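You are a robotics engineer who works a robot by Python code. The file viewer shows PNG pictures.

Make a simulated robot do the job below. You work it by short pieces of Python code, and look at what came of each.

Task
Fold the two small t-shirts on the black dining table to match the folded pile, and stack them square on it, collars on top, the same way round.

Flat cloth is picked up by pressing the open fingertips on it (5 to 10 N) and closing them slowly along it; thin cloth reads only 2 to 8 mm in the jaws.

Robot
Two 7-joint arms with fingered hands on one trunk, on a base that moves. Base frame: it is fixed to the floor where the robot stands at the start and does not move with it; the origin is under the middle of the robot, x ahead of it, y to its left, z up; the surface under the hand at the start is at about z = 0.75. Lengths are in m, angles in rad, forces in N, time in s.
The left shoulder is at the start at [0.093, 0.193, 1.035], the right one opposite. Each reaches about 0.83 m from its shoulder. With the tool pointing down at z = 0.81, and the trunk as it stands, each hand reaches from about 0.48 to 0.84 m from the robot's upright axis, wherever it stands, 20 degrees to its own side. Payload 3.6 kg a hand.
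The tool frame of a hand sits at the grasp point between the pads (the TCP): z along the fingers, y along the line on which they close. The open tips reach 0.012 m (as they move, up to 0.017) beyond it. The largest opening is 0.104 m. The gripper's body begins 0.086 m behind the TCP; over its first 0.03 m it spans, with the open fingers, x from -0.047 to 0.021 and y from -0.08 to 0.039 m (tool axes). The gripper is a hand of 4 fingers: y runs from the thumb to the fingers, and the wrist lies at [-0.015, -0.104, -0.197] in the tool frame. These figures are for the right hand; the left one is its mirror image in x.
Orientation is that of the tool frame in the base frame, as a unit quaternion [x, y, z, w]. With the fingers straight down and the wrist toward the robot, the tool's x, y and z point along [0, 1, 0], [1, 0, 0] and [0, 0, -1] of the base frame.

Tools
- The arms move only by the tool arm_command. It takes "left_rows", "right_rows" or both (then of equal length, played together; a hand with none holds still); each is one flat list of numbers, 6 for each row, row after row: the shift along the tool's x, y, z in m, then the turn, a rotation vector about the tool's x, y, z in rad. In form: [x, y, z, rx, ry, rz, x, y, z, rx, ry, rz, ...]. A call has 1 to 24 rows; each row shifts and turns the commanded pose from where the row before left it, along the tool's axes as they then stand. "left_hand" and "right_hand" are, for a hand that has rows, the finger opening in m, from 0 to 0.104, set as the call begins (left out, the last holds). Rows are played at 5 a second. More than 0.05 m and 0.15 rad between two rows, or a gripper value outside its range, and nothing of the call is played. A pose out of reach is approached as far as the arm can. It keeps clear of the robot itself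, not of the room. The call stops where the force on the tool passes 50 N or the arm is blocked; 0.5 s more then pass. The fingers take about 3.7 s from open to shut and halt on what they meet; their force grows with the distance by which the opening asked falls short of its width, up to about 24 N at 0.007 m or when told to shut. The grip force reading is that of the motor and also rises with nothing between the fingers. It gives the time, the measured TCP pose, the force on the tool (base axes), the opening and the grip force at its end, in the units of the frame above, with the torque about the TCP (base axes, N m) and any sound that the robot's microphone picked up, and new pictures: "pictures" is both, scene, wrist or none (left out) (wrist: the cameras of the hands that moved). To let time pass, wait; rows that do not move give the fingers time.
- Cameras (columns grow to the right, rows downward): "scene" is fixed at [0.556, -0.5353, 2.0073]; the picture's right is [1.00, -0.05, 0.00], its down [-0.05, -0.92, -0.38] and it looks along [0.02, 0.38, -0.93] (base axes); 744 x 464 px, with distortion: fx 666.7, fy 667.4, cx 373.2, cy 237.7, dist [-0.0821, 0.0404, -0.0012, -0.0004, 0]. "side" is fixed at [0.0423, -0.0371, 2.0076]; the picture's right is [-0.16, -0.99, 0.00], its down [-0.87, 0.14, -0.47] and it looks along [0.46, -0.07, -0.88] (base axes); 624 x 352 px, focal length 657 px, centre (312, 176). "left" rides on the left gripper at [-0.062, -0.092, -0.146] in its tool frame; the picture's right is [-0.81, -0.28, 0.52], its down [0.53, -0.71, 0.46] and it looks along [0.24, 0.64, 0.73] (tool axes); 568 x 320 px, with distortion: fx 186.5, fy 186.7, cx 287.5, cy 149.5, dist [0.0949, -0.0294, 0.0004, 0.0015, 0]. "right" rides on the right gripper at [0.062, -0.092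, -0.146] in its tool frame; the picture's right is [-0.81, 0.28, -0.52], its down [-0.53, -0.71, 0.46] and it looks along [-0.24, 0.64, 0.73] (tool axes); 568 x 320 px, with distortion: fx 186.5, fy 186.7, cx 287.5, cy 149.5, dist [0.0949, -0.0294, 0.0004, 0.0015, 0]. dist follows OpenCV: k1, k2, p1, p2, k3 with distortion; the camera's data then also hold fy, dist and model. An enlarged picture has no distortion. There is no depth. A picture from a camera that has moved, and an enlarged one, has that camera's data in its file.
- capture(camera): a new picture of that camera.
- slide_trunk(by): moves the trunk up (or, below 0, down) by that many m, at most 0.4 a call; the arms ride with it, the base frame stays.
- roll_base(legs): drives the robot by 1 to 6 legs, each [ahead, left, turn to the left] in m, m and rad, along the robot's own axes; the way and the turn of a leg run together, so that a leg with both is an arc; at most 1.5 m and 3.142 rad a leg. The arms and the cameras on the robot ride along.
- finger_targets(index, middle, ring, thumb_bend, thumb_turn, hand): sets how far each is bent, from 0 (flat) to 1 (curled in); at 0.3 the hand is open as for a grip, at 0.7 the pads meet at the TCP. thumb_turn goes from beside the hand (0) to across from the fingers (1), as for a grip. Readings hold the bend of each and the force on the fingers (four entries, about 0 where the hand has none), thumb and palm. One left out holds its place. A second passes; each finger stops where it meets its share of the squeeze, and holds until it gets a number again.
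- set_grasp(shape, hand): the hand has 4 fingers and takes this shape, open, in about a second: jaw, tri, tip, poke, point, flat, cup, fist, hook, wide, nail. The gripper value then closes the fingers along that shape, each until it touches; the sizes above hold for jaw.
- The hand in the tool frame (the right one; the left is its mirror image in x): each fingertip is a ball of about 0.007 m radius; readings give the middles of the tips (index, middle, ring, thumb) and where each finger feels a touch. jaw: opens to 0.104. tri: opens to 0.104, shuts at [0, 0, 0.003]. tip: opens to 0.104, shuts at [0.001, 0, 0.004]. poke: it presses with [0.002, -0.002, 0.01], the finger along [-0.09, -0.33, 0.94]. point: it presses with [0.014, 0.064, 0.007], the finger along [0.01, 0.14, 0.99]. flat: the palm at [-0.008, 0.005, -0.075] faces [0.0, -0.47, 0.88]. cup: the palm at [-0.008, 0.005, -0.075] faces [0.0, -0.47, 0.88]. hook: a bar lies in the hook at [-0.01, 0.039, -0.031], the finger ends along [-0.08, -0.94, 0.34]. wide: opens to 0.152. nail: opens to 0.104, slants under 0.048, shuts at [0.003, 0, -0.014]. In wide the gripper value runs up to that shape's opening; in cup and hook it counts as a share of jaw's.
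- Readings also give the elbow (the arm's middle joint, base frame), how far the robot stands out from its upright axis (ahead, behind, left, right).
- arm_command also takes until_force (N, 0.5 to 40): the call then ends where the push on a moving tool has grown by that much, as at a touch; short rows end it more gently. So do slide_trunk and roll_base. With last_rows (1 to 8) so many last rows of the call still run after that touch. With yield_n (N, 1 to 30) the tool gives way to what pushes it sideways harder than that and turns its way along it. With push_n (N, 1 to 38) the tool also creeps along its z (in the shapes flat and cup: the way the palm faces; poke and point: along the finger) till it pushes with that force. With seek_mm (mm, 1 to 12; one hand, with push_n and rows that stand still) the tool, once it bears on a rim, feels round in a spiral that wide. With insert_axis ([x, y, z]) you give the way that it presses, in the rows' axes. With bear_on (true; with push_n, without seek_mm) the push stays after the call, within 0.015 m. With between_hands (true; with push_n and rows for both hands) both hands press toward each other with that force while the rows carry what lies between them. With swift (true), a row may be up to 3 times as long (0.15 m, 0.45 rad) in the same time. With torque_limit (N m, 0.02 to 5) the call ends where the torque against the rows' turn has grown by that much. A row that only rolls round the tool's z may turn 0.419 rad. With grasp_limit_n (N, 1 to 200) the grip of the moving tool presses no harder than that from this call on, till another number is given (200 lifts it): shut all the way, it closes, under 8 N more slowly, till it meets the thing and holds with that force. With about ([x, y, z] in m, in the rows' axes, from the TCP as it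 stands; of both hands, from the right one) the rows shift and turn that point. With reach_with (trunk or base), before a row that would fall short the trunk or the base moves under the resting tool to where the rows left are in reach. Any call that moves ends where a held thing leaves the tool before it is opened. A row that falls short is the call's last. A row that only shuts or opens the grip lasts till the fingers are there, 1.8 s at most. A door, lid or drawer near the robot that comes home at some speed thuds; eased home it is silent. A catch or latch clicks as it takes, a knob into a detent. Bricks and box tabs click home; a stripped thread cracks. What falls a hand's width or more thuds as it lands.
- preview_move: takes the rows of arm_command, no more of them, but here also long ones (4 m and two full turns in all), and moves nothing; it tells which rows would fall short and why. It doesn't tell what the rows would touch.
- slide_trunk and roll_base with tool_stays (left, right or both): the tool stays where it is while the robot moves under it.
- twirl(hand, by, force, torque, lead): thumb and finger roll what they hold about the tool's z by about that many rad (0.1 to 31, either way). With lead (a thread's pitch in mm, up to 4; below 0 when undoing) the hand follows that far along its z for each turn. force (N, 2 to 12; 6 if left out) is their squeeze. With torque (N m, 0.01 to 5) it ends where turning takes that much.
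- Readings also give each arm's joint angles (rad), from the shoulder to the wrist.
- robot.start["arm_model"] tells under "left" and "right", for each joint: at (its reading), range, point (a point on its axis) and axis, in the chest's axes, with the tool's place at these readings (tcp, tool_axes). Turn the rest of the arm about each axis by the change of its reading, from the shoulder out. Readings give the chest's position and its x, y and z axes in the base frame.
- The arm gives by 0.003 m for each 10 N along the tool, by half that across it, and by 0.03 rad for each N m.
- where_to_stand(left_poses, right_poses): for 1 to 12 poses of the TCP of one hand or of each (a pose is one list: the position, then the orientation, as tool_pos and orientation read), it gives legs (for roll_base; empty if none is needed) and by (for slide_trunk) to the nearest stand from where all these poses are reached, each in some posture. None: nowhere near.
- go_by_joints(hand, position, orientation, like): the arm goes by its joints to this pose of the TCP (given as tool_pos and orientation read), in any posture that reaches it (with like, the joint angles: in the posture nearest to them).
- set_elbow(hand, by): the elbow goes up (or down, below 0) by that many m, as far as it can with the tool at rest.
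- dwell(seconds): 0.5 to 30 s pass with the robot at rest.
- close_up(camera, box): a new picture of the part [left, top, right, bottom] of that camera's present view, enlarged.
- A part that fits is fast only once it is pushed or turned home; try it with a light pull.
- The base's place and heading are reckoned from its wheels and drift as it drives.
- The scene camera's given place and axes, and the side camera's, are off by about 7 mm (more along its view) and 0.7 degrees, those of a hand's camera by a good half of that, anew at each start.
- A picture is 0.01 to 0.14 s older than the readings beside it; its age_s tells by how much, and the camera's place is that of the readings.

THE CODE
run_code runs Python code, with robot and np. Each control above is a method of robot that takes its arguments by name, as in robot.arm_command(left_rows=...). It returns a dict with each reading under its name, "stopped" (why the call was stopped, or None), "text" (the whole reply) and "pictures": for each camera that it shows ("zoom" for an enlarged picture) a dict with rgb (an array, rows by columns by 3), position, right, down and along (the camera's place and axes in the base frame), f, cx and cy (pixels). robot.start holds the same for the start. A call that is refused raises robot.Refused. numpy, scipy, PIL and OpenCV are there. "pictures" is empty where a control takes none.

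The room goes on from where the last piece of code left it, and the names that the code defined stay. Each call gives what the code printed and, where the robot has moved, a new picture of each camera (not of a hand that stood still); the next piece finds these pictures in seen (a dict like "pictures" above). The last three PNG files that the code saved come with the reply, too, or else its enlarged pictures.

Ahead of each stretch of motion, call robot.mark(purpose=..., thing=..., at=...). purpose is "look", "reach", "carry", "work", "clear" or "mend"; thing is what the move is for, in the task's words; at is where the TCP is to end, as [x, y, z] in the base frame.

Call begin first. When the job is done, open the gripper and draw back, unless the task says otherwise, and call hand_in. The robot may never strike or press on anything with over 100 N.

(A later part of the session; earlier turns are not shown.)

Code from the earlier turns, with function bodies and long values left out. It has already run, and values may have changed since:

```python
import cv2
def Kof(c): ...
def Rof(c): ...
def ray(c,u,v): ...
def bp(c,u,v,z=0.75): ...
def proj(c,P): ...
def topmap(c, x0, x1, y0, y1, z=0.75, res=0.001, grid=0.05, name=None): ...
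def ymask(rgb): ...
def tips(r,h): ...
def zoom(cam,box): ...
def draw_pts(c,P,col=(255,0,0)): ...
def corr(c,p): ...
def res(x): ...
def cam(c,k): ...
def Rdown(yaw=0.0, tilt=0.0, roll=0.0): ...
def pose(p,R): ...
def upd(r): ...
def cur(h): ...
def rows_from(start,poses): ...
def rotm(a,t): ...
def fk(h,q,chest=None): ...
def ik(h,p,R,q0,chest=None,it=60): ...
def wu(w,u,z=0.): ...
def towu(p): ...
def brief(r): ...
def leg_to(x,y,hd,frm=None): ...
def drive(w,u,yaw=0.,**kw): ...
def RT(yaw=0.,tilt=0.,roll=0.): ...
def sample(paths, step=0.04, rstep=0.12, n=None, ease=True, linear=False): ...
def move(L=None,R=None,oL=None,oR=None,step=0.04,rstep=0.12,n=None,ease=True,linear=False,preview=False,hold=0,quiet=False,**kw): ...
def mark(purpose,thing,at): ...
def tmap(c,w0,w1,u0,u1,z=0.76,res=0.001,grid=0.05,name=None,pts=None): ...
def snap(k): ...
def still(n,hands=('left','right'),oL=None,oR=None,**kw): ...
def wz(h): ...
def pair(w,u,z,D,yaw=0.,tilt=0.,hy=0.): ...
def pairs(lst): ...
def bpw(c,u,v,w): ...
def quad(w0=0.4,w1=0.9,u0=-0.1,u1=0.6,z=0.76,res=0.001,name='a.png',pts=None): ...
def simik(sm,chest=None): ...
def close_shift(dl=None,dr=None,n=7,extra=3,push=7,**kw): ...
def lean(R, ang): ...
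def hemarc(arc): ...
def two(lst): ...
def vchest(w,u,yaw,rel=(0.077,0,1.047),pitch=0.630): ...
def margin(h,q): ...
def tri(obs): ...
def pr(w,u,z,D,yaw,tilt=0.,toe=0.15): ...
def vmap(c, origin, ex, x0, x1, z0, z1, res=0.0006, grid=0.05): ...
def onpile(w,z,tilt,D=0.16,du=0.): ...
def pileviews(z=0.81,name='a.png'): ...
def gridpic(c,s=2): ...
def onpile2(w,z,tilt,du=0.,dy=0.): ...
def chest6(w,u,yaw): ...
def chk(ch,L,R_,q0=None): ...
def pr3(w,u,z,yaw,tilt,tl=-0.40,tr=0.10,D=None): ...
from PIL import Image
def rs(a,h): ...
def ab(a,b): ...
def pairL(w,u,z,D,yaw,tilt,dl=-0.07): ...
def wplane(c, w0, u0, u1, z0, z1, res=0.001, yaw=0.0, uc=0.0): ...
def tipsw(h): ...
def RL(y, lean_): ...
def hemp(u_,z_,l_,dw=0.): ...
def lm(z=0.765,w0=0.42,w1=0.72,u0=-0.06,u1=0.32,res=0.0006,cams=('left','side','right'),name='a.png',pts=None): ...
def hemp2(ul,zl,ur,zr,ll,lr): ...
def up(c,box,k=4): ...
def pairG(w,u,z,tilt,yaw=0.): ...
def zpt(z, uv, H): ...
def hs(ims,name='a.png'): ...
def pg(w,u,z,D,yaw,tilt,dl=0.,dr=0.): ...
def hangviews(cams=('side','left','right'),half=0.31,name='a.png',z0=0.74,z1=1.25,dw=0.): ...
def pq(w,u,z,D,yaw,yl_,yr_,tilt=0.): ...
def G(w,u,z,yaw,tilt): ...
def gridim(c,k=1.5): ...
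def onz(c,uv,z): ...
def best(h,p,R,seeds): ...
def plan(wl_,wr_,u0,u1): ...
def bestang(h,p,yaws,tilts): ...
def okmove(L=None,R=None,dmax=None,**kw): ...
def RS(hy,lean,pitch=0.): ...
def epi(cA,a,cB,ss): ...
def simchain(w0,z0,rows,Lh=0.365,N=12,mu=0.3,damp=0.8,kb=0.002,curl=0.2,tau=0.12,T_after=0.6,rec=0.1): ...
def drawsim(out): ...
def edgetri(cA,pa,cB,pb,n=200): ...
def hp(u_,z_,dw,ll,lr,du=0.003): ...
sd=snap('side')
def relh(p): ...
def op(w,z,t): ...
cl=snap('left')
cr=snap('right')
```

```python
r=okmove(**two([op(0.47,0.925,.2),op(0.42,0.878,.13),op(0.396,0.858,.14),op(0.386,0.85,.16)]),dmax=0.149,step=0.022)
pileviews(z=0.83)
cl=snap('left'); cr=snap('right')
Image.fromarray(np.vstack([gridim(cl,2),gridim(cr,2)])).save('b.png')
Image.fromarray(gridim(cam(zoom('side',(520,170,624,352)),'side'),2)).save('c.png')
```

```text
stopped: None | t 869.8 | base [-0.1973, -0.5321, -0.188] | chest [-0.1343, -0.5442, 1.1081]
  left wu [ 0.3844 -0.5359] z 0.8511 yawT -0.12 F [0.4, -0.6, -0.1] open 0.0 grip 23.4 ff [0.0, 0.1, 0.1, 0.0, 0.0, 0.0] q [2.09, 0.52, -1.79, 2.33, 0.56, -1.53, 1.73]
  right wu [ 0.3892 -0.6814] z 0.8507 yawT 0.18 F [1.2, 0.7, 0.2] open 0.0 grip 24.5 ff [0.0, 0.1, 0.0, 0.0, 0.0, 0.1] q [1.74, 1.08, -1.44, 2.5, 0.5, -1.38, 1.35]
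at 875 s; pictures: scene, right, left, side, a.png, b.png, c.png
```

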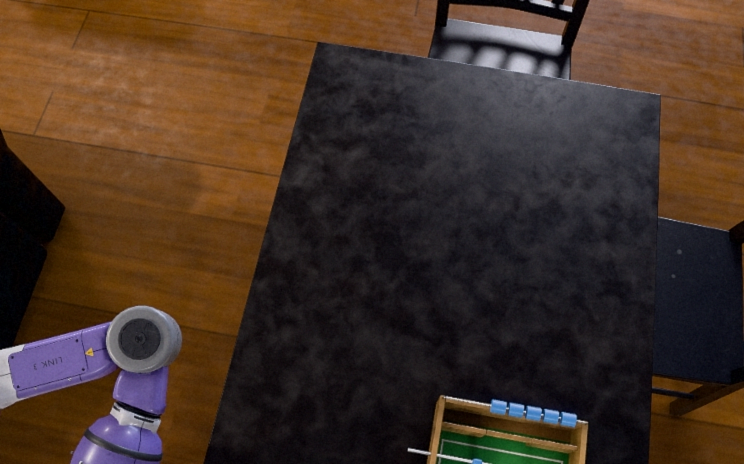

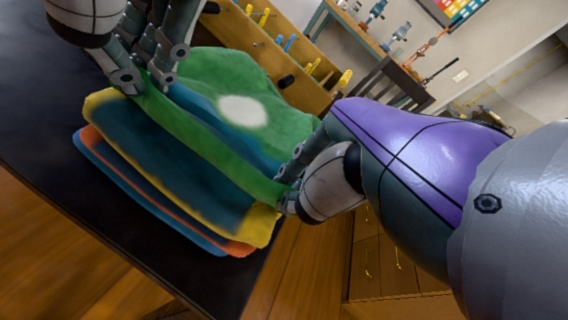

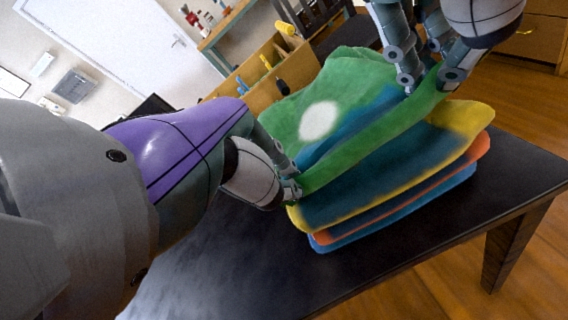

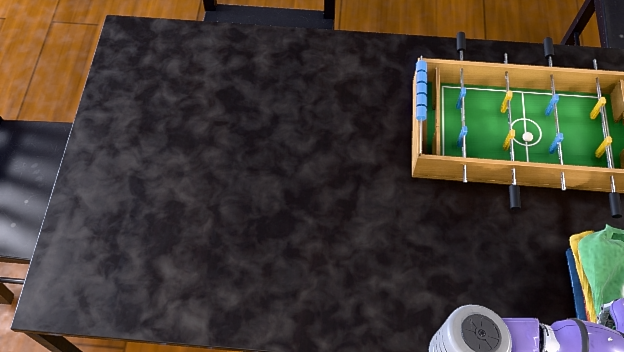

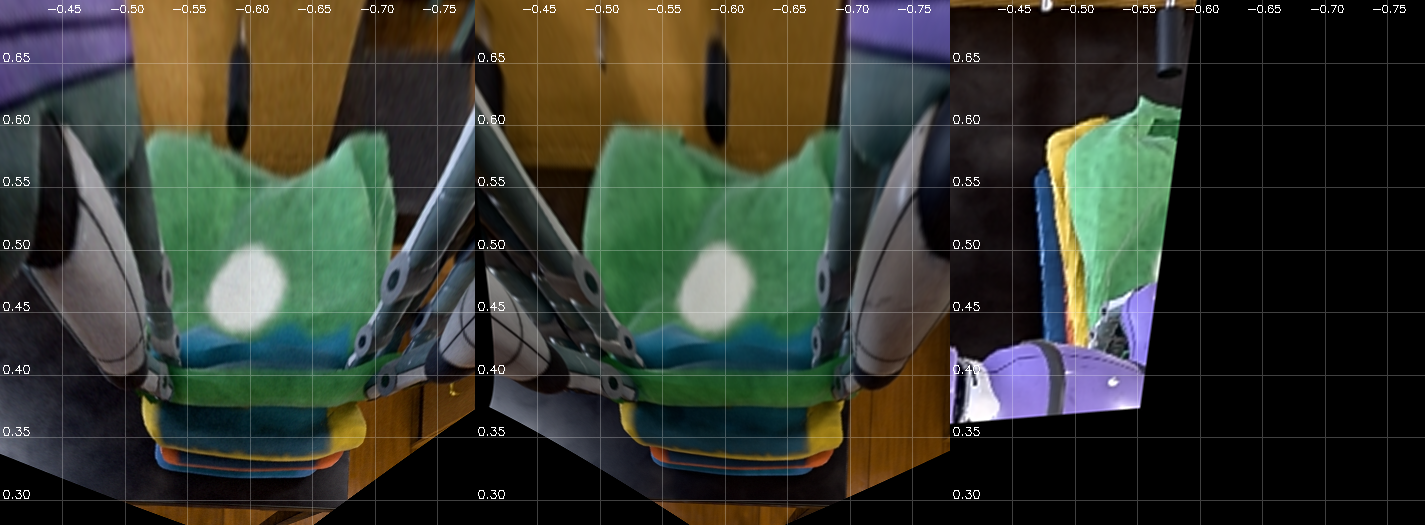

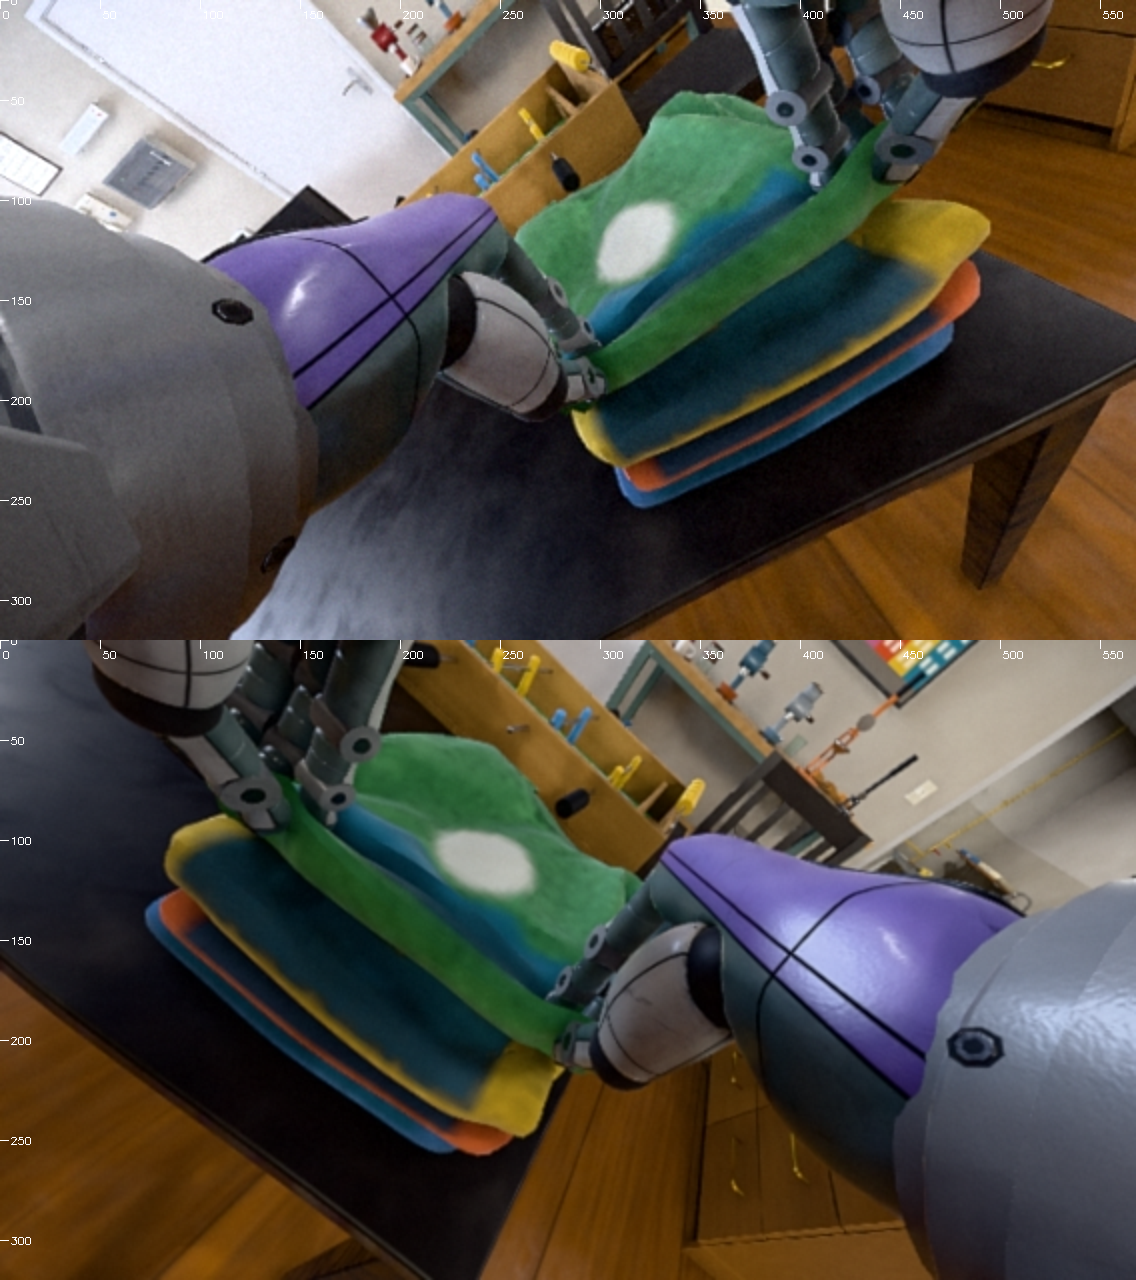

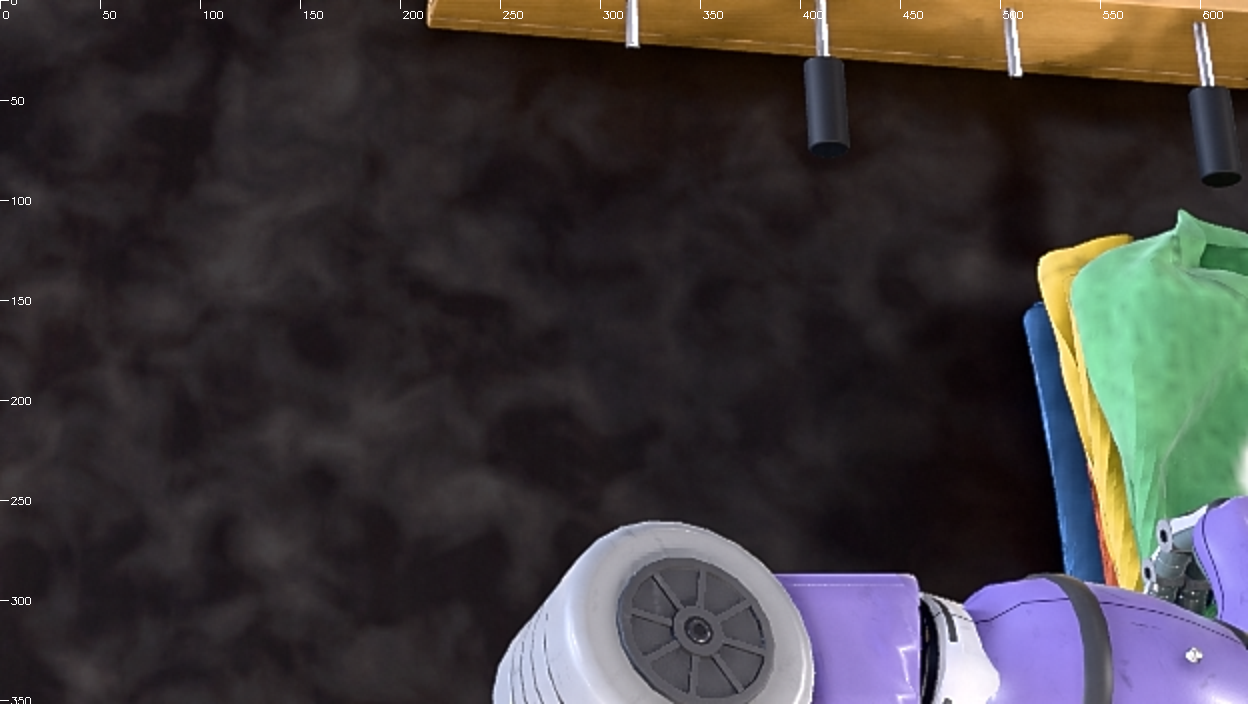

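```python
for n_,a,b in [('y near L',(304,230),(84,118)),('y near R',(494,114),(264,246)),('y blue L',(297,205),(87,112)),('y blue R',(466,138),(236,232)),('orange R',(488,143),(243,256)),('blue L',(322,252),(73,140)),('g circle',(319,121),(242,111)),('g far R',(343,47),(315,116))]:
    p,e=tri([(cl,a),(cr,b)]); print(n_,p,e)
print(tipsw('left'),tipsw('right'))
```

```text
y near L [ 0.3587 -0.516   0.8071] [3.6 4.5]
y near R [ 0.3516 -0.6963  0.8171] [0.6 0.5]
y blue L [ 0.3445 -0.5419  0.8566] [12.9 16.1]
y blue R [ 0.3446 -0.6677  0.8221] [0.2 0.2]
orange R [ 0.3493 -0.6924  0.7845] [0.8 0.6]
blue L [ 0.3487 -0.513   0.7773] [0.4 0.5]
g circle [ 0.442  -0.5965  0.8459] [0.6 0.6]
g far R [ 0.469  -0.6626  0.8854] [2.  1.8]
[[0.39, -0.543, 0.847], [0.387, -0.523, 0.848], [0.388, -0.509, 0.849], [0.376, -0.536, 0.847]] [[0.391, -0.674, 0.848], [0.399, -0.694, 0.846], [0.392, -0.708, 0.85], [0.379, -0.689, 0.846]]
at 875 s; pictures: none, as the robot has not moved
```

```python
r=okmove(**two([op(0.381,0.844,.12)]),dmax=0.149,n=3)
if r:
    mark('clear','folded green t-shirt',wu(0.36,-0.608,0.93))
    r=okmove(**two([op(0.359,0.846,.0)]),oL=0.04,oR=0.04,n=8,ease=False)
pileviews(z=0.835)
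cl=snap('left'); cr=snap('right')
Image.fromarray(np.vstack([gridim(cl,2),gridim(cr,2)])).save('b.png')
```

```text
stopped: None | t 876.5 | base [-0.1973, -0.5321, -0.188] | chest [-0.1343, -0.5442, 1.1081]
  left wu [ 0.3784 -0.5361] z 0.8439 yawT -0.12 F [0.7, -0.9, -0.1] open 0.0 grip 24.5 ff [0.1, 0.1, 0.0, 0.0, 0.0, 0.1] q [2.08, 0.52, -1.78, 2.33, 0.6, -1.52, 1.72]
  right wu [ 0.3827 -0.6808] z 0.8438 yawT 0.18 F [1.2, 0.7, 0.2] open 0.0 grip 24.3 ff [0.0, 0.0, 0.0, 0.0, 0.0, 0.0] q [1.73, 1.07, -1.44, 2.5, 0.52, -1.39, 1.35]
stopped: None | t 879.2 | base [-0.1973, -0.5321, -0.188] | chest [-0.1345, -0.5443, 1.1086]
  left wu [ 0.3572 -0.5364] z 0.8458 yawT -0.12 F [0.1, -0.3, 0.2] open 0.0413 grip 0.1 ff [0.0, 0.0, 0.0, 0.0, 0.1, 0.1] q [2.08, 0.52, -1.73, 2.33, 0.76, -1.54, 1.7]
  right wu [ 0.3609 -0.6824] z 0.8461 yawT 0.18 F [0.7, 0.4, 0.3] open 0.0392 grip 0.1 ff [0.0, 0.1, 0.0, 0.1, 0.0, 0.0] q [1.8, 1.06, -1.44, 2.51, 0.7, -1.44, 1.34]
at 879 s; pictures: scene, right, left, side, a.png, b.png
```

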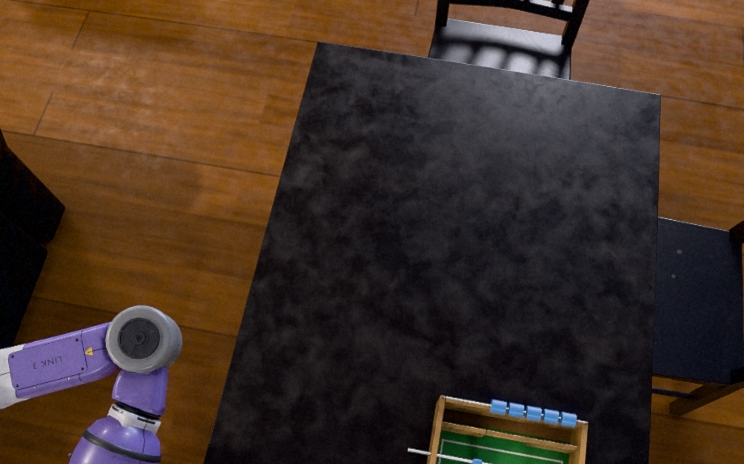

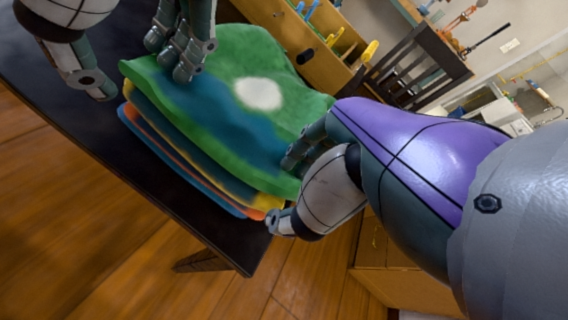

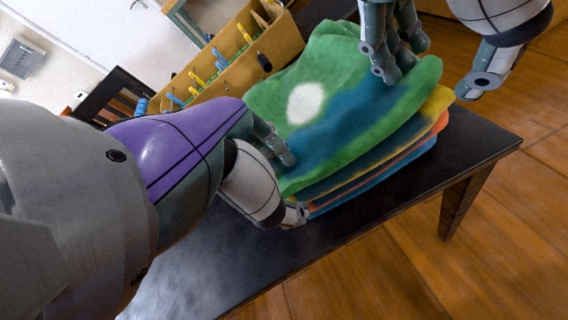

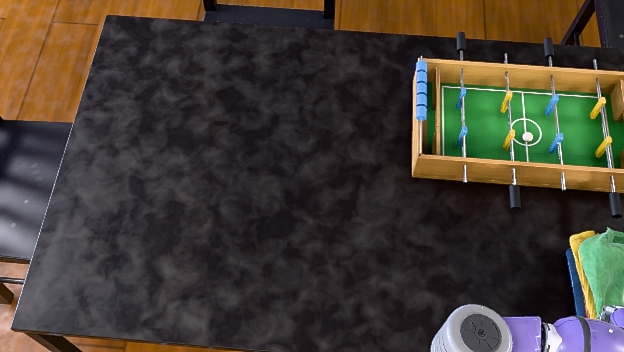

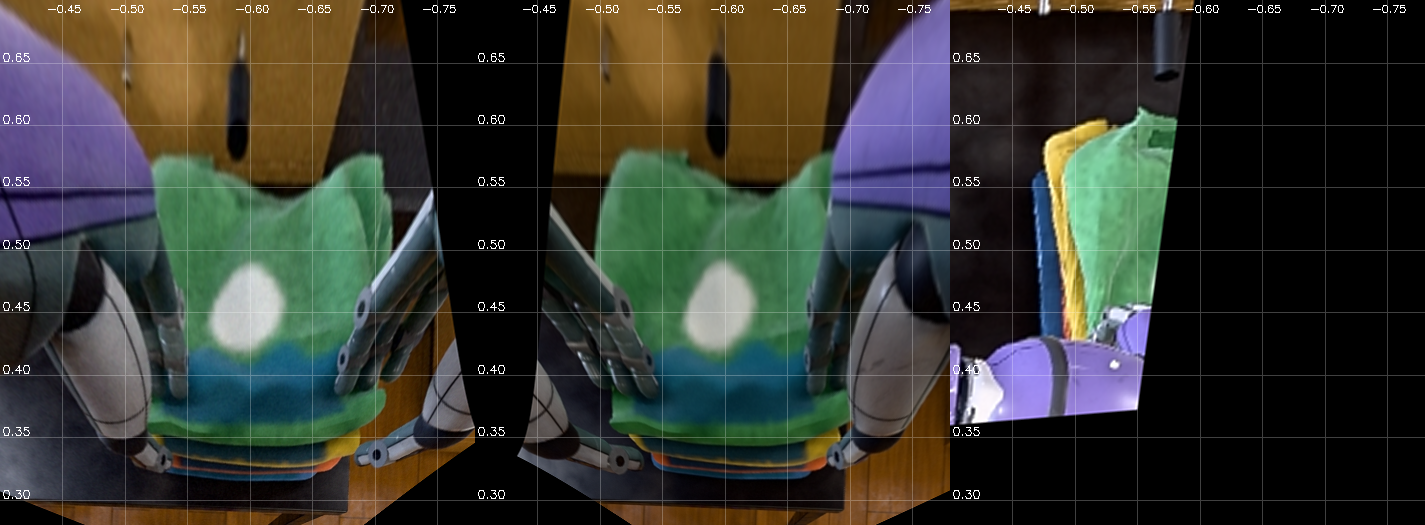

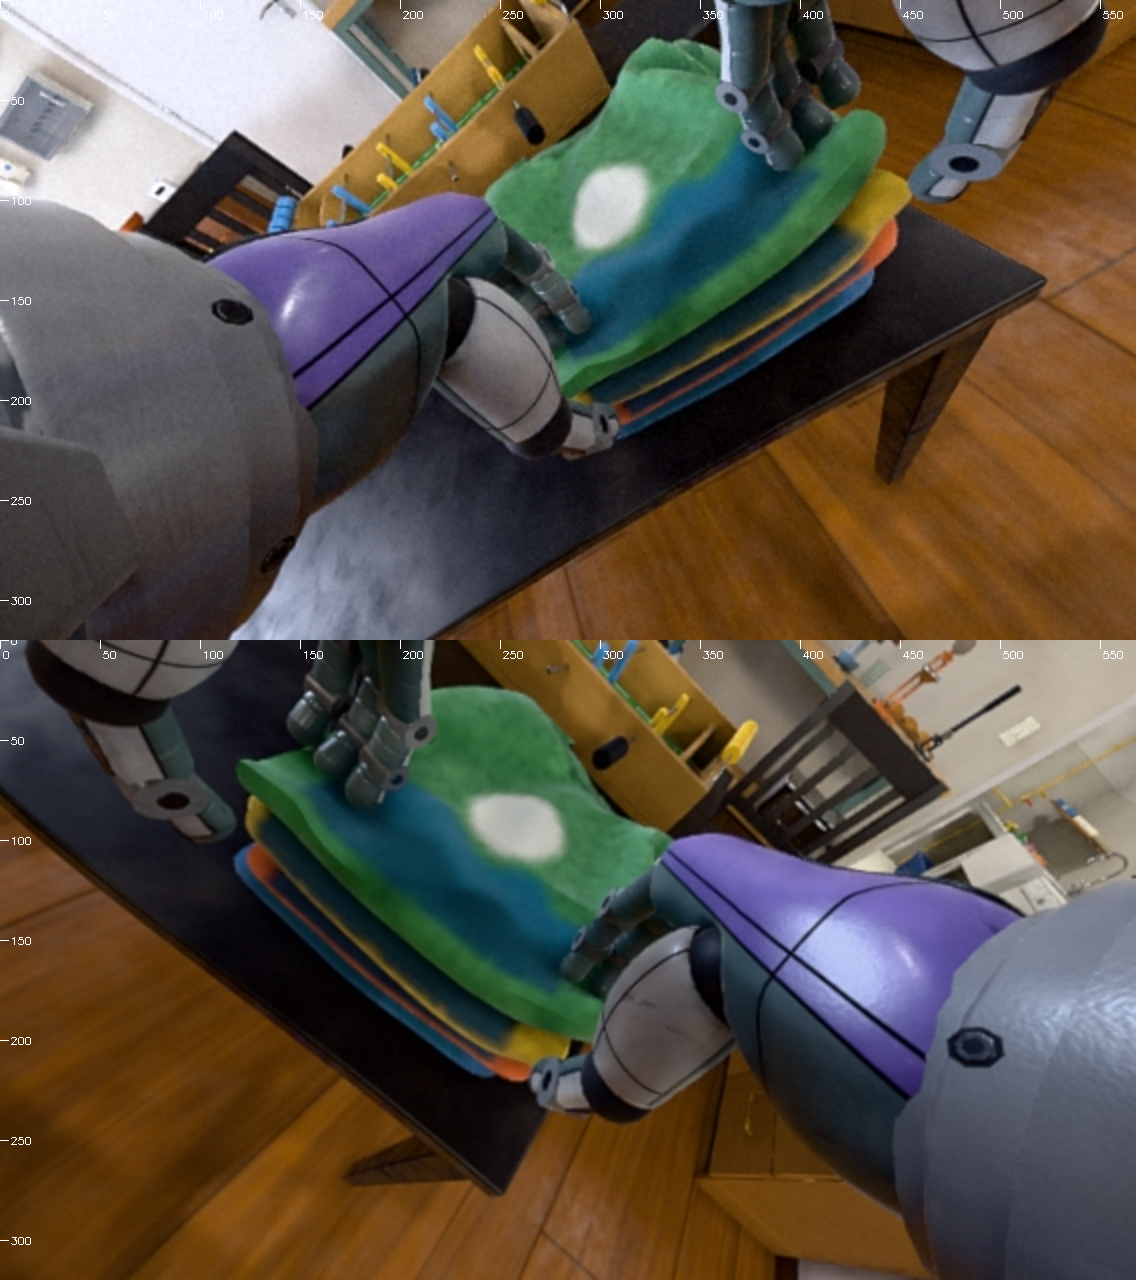

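```python
mark('clear','folded green t-shirt',wu(0.385,-0.608,1.04))
r=okmove(**two([op(0.359,0.885,0.0),pr(0.385,-0.607,1.04,0.17,0.03,-0.08)]),step=0.035)
pileviews(z=0.84)
cl=snap('left'); cr=snap('right')
zl=cam(zoom('left',(280,90,520,290)),'left'); zr=cam(zoom('right',(50,90,290,290)),'right')
Image.fromarray(np.vstack([gridim(zl,2),gridim(zr,2)])).save('b.png')
Image.fromarray(np.hstack([tmap(c_,0.30,0.66,-0.78,-0.44,z=0.84,res=0.0005,grid=0.02) for c_ in(zl,zr)])).save('c.png')
```

```text
stopped: None | t 881.8 | base [-0.1973, -0.5321, -0.188] | chest [-0.1352, -0.5441, 1.1127]
  left wu [ 0.382  -0.5232] z 1.04 yawT -0.12 F [0.2, -0.3, 0.2] open 0.0413 grip 0.1 ff [0.0, 0.0, 0.0, 0.1, 0.0, 0.0] q [2.4, 0.54, -1.35, 2.1, 1.39, -1.66, 1.36]
  right wu [ 0.3881 -0.6926] z 1.0392 yawT 0.18 F [0.5, 0.3, 0.0] open 0.0392 grip 0.0 ff [0.0, 0.1, 0.0, 0.0, 0.0, 0.0] q [2.21, 0.96, -1.1, 2.24, 1.41, -1.71, 1.1]
at 882 s; pictures: scene, right, left, side, a.png, b.png, c.png
```

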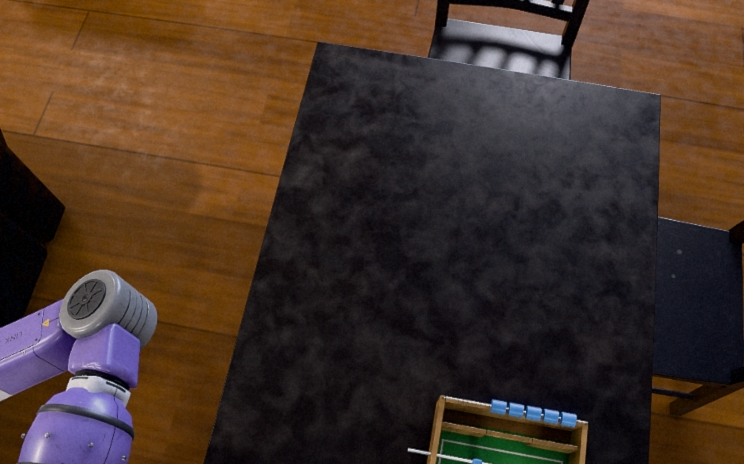

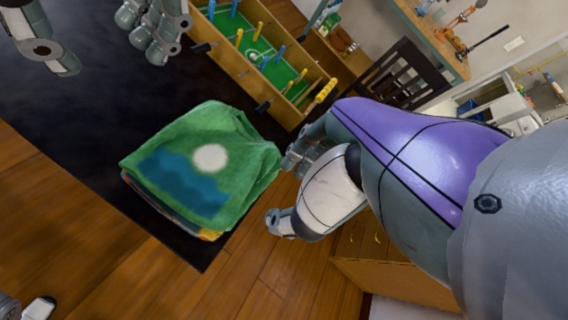

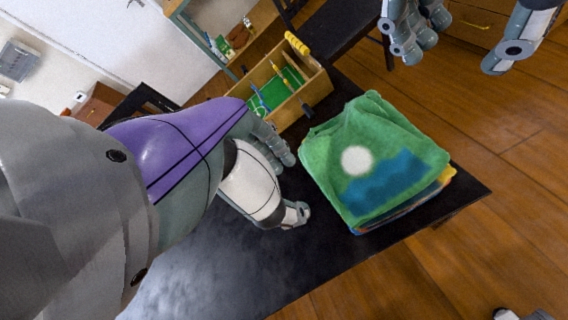

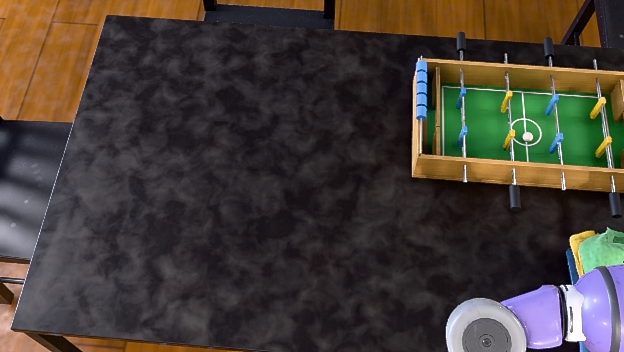

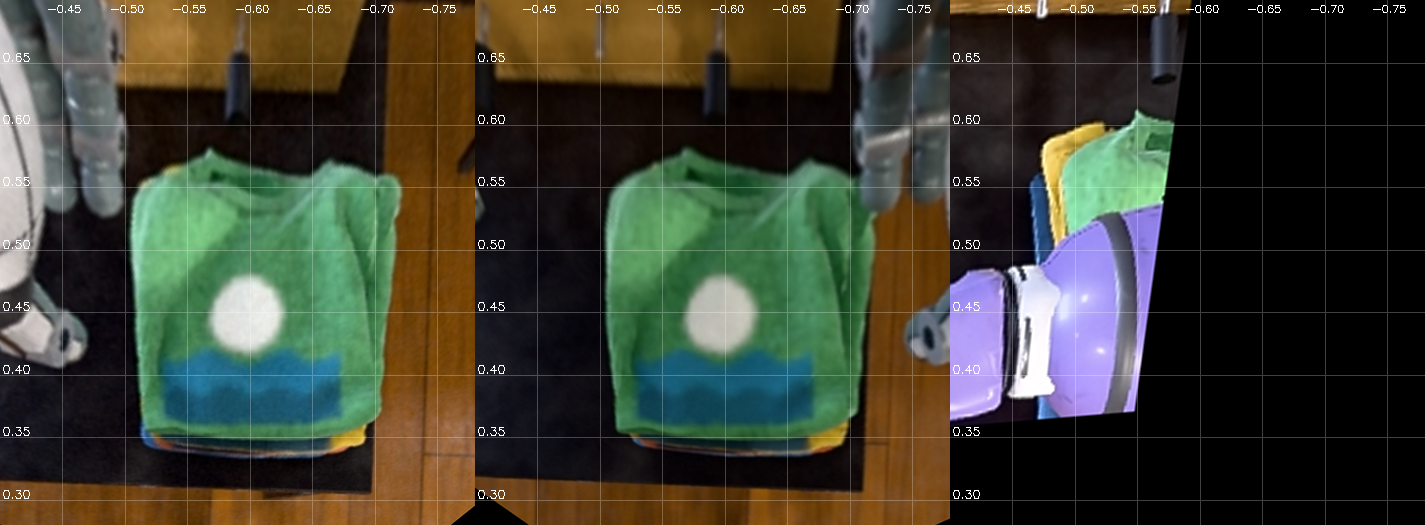

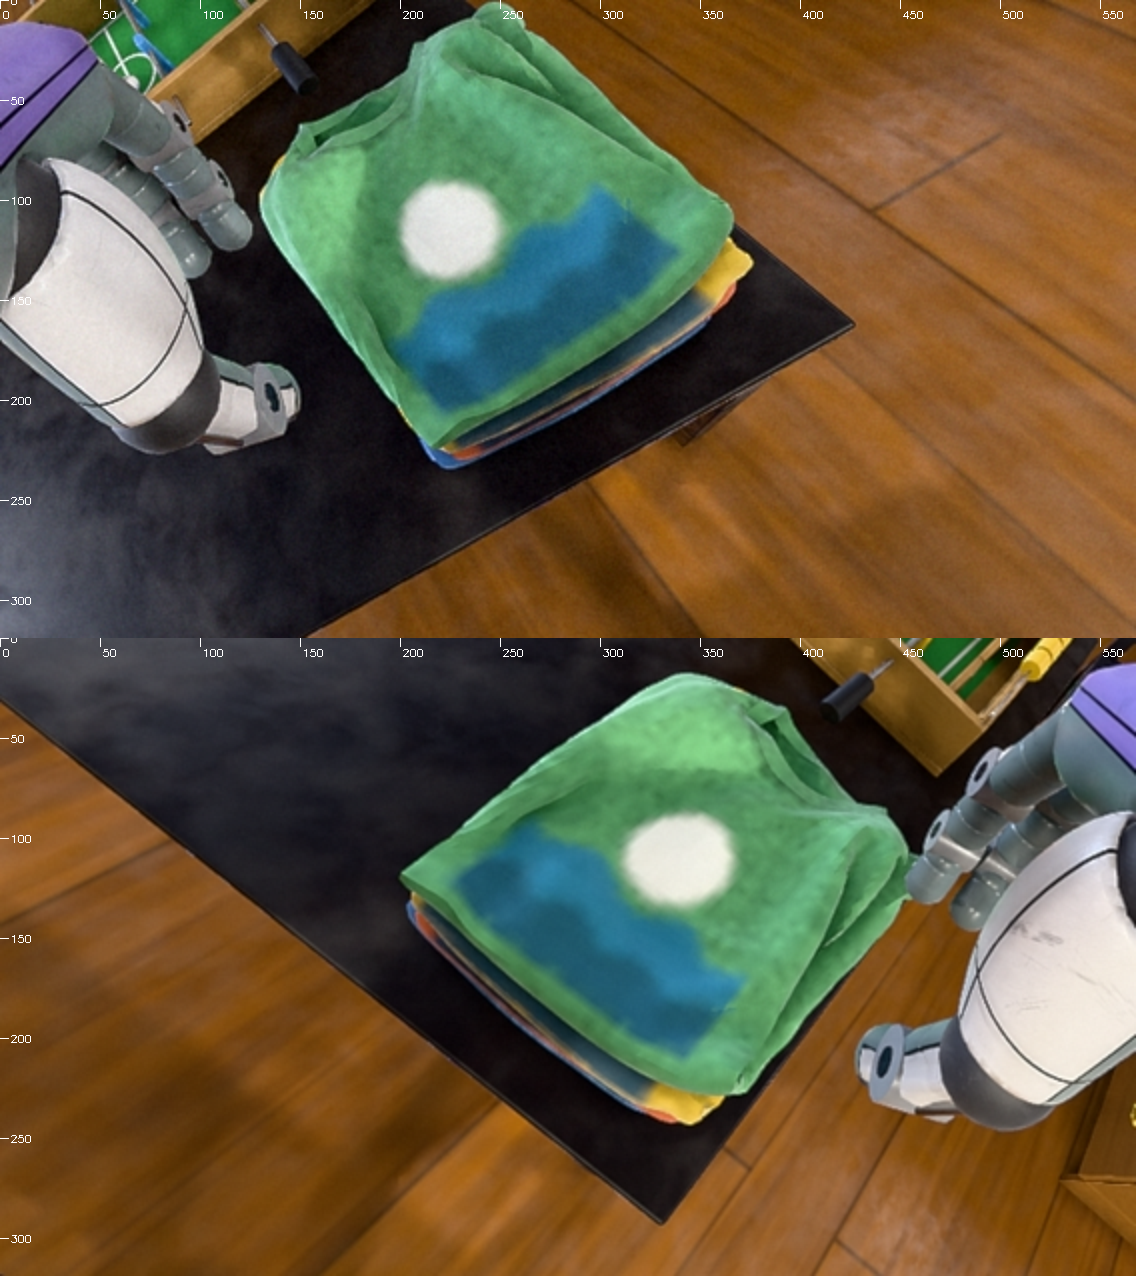

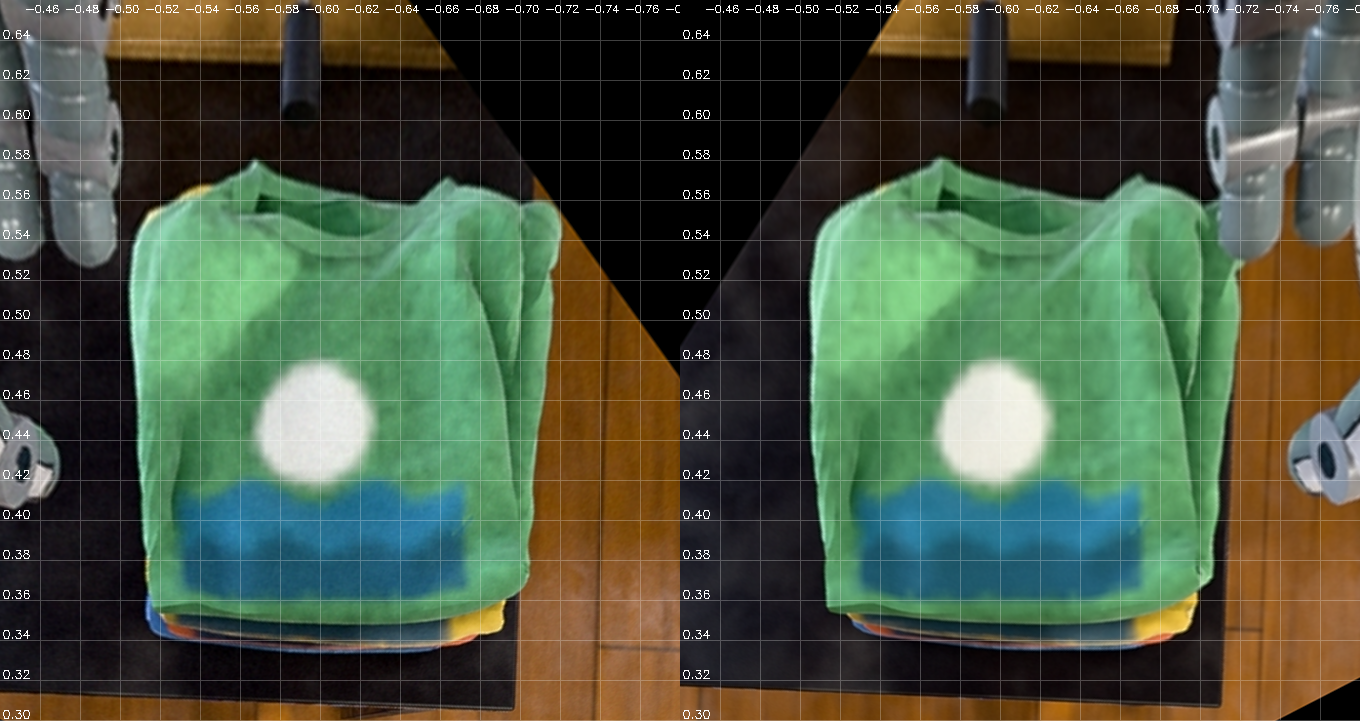

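```python
def hmap(cA,cB,w0,w1,u0,u1,zs,res=0.001,win=15):
    sc=[]
    for z in zs:
        A=tmap(cA,w0,w1,u0,u1,z=z,res=res,grid=9).astype(np.float32); B=tmap(cB,w0,w1,u0,u1,z=z,res=res,grid=9).astype(np.float32)
        A=A.mean(2); B=B.mean(2); g=lambda x:cv2.GaussianBlur(x,(0,0),win/2.5)
        A=A-cv2.GaussianBlur(A,(0,0),6); B=B-cv2.GaussianBlur(B,(0,0),6)
        sc.append(g(A*B)/np.sqrt(g(A*A)*g(B*B)+1e-3))
    sc=np.array(sc); return zs[sc.argmax(0)],sc.max(0)
for n_,a,b in [('collar tip L',(151,62),(391,35)),('collar tip R',(207,22),(443,85)),('circle',(225,115),(339,111)),('blue far R',(298,92),(371,170)),('blue near R',(340,125),(343,209)),('blue near L',(224,204),(228,122)),('near L corner',(219,224),(201,119)),('yellow near R',(376,131),(347,243))]:
    print(n_,*tri([(zl,a),(zr,b)]))
zs=np.arange(0.79,0.89,0.002)
H,Q=hmap(zl,zr,0.33,0.60,-0.73,-0.49,zs,win=22)
np.set_printoptions(linewidth=200)
print((H[20::25,15::25]*1000).round().astype(int)); print(Q[20::25,15::25].round(1))
Image.fromarray(gridim(cam(zoom('side',(550,195,624,290)),'side'),2)).save('a.png')
```

```text
collar tip L [ 0.5803 -0.5689  0.8375] [0.2 0.2]
collar tip R [ 0.6003 -0.6725  0.8026] [0.7 0.7]
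circle [ 0.4434 -0.5971  0.8454] [0.1 0.1]
blue far R [ 0.4109 -0.6662  0.8577] [0.3 0.4]
blue near R [ 0.365  -0.6695  0.8533] [0.9 0.7]
blue near L [ 0.3642 -0.5372  0.8552] [0.6 0.6]
near L corner [ 0.3521 -0.5217  0.8566] [1.5 1.6]
yellow near R [ 0.349  -0.6978  0.8166] [0.2 0.1]
[[820 834 842 816 810 802 824 818 822]
 [834 838 846 834 824 826 834 836 836]
 [836 842 852 844 838 844 848 846 838]
 [840 844 848 846 848 848 852 850 838]
 [844 846 842 842 846 844 850 850 838]
 [852 854 838 840 848 846 848 850 830]
 [852 850 840 840 846 848 846 846 828]
 [848 846 846 842 844 850 848 844 828]
 [842 842 848 848 846 848 846 842 832]
 [842 790 816 820 822 834 824 812 814]]
[[0.5 0.9 0.8 0.8 0.8 0.8 0.9 0.9 0.6]
 [0.8 0.8 0.8 0.8 0.9 0.6 0.7 0.8 0.6]
 [0.9 0.6 0.7 0.9 0.9 0.8 0.8 0.8 0.5]
 [0.9 0.6 0.8 0.9 0.8 0.9 0.8 0.8 0.7]
 [0.8 0.8 0.8 1.  1.  0.9 0.9 0.8 0.5]
 [0.9 0.9 1.  1.  1.  1.  0.8 0.9 0.5]
 [0.9 0.8 0.9 1.  1.  1.  0.8 0.8 0.7]
 [0.9 0.9 0.8 0.9 1.  0.9 0.8 0.6 0.8]
 [0.9 0.9 0.9 0.9 0.9 0.9 0.9 0.6 0.7]
 [0.6 0.5 0.7 0.8 0.9 0.9 0.9 0.8 0.6]]
at 882 s; pictures: a.png
```

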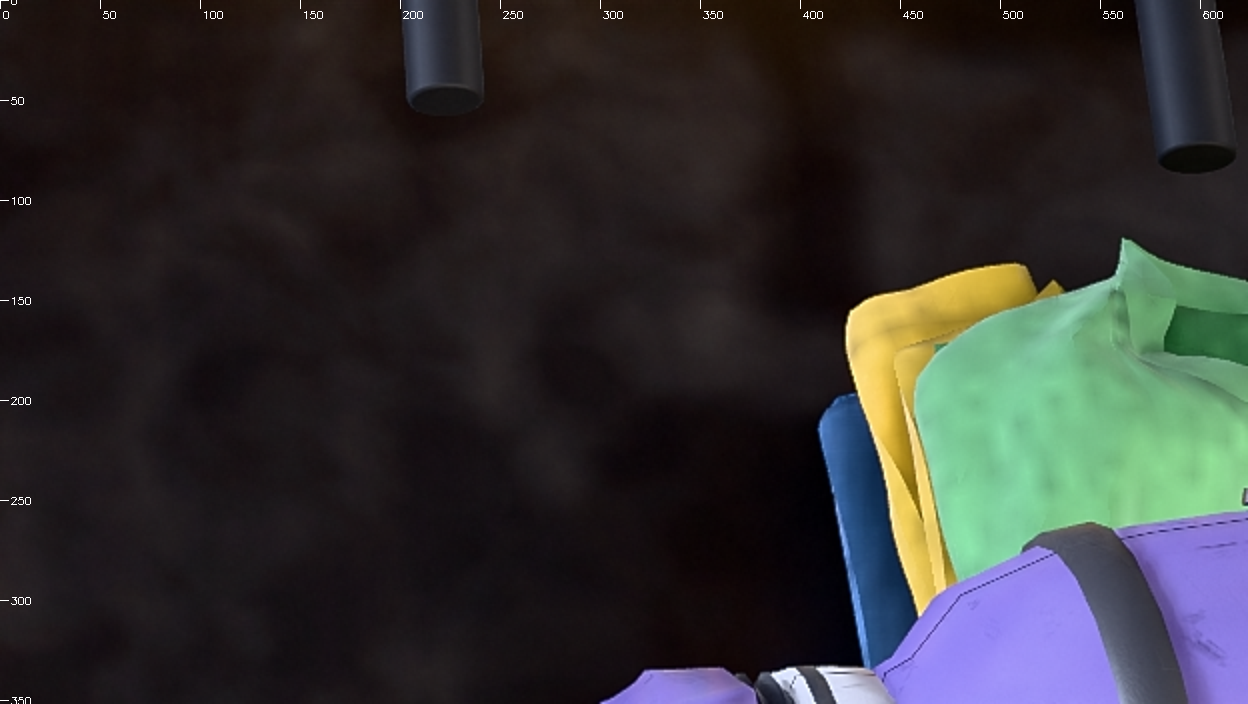

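```python
mark('clear','folded green t-shirt',wu(0.34,-0.57,1.10))
r=okmove(L=[(wu(0.33,-0.38,1.10),RT(-0.25,-0.08))],R=[(wu(0.345,-0.76,1.10),RT(0.35,-0.08))],oL=0.09,oR=0.09,n=10)
pileviews(z=0.84)
Image.fromarray(np.vstack([gridim(cam(zoom('left',(300,60,560,290)),'left'),2),gridim(cam(zoom('right',(20,60,290,290)),'right'),2)])).save('b.png')
Image.fromarray(gridim(cam(zoom('side',(520,190,624,352)),'side'),2)).save('c.png')
```

```text
stopped: None | t 884.4 | base [-0.1973, -0.5321, -0.188] | chest [-0.1341, -0.5443, 1.1062]
  left wu [ 0.3304 -0.3798] z 1.1 yawT -0.25 F [0.2, -0.2, -0.4] open 0.0896 grip 0.1 ff [0.1, 0.0, 0.1, 0.0, 0.0, 0.0] q [2.47, 1.03, -1.12, 2.22, 1.7, -1.7, 0.93]
  right wu [ 0.3444 -0.7598] z 1.1002 yawT 0.34 F [0.6, 0.4, 0.1] open 0.091 grip 0.1 ff [0.0, 0.0, 0.0, 0.0, 0.0, 0.1] q [2.3, 1.17, -0.91, 2.21, 1.71, -1.77, 0.78]
at 884 s; pictures: scene, right, left, side, a.png, b.png, c.png
```

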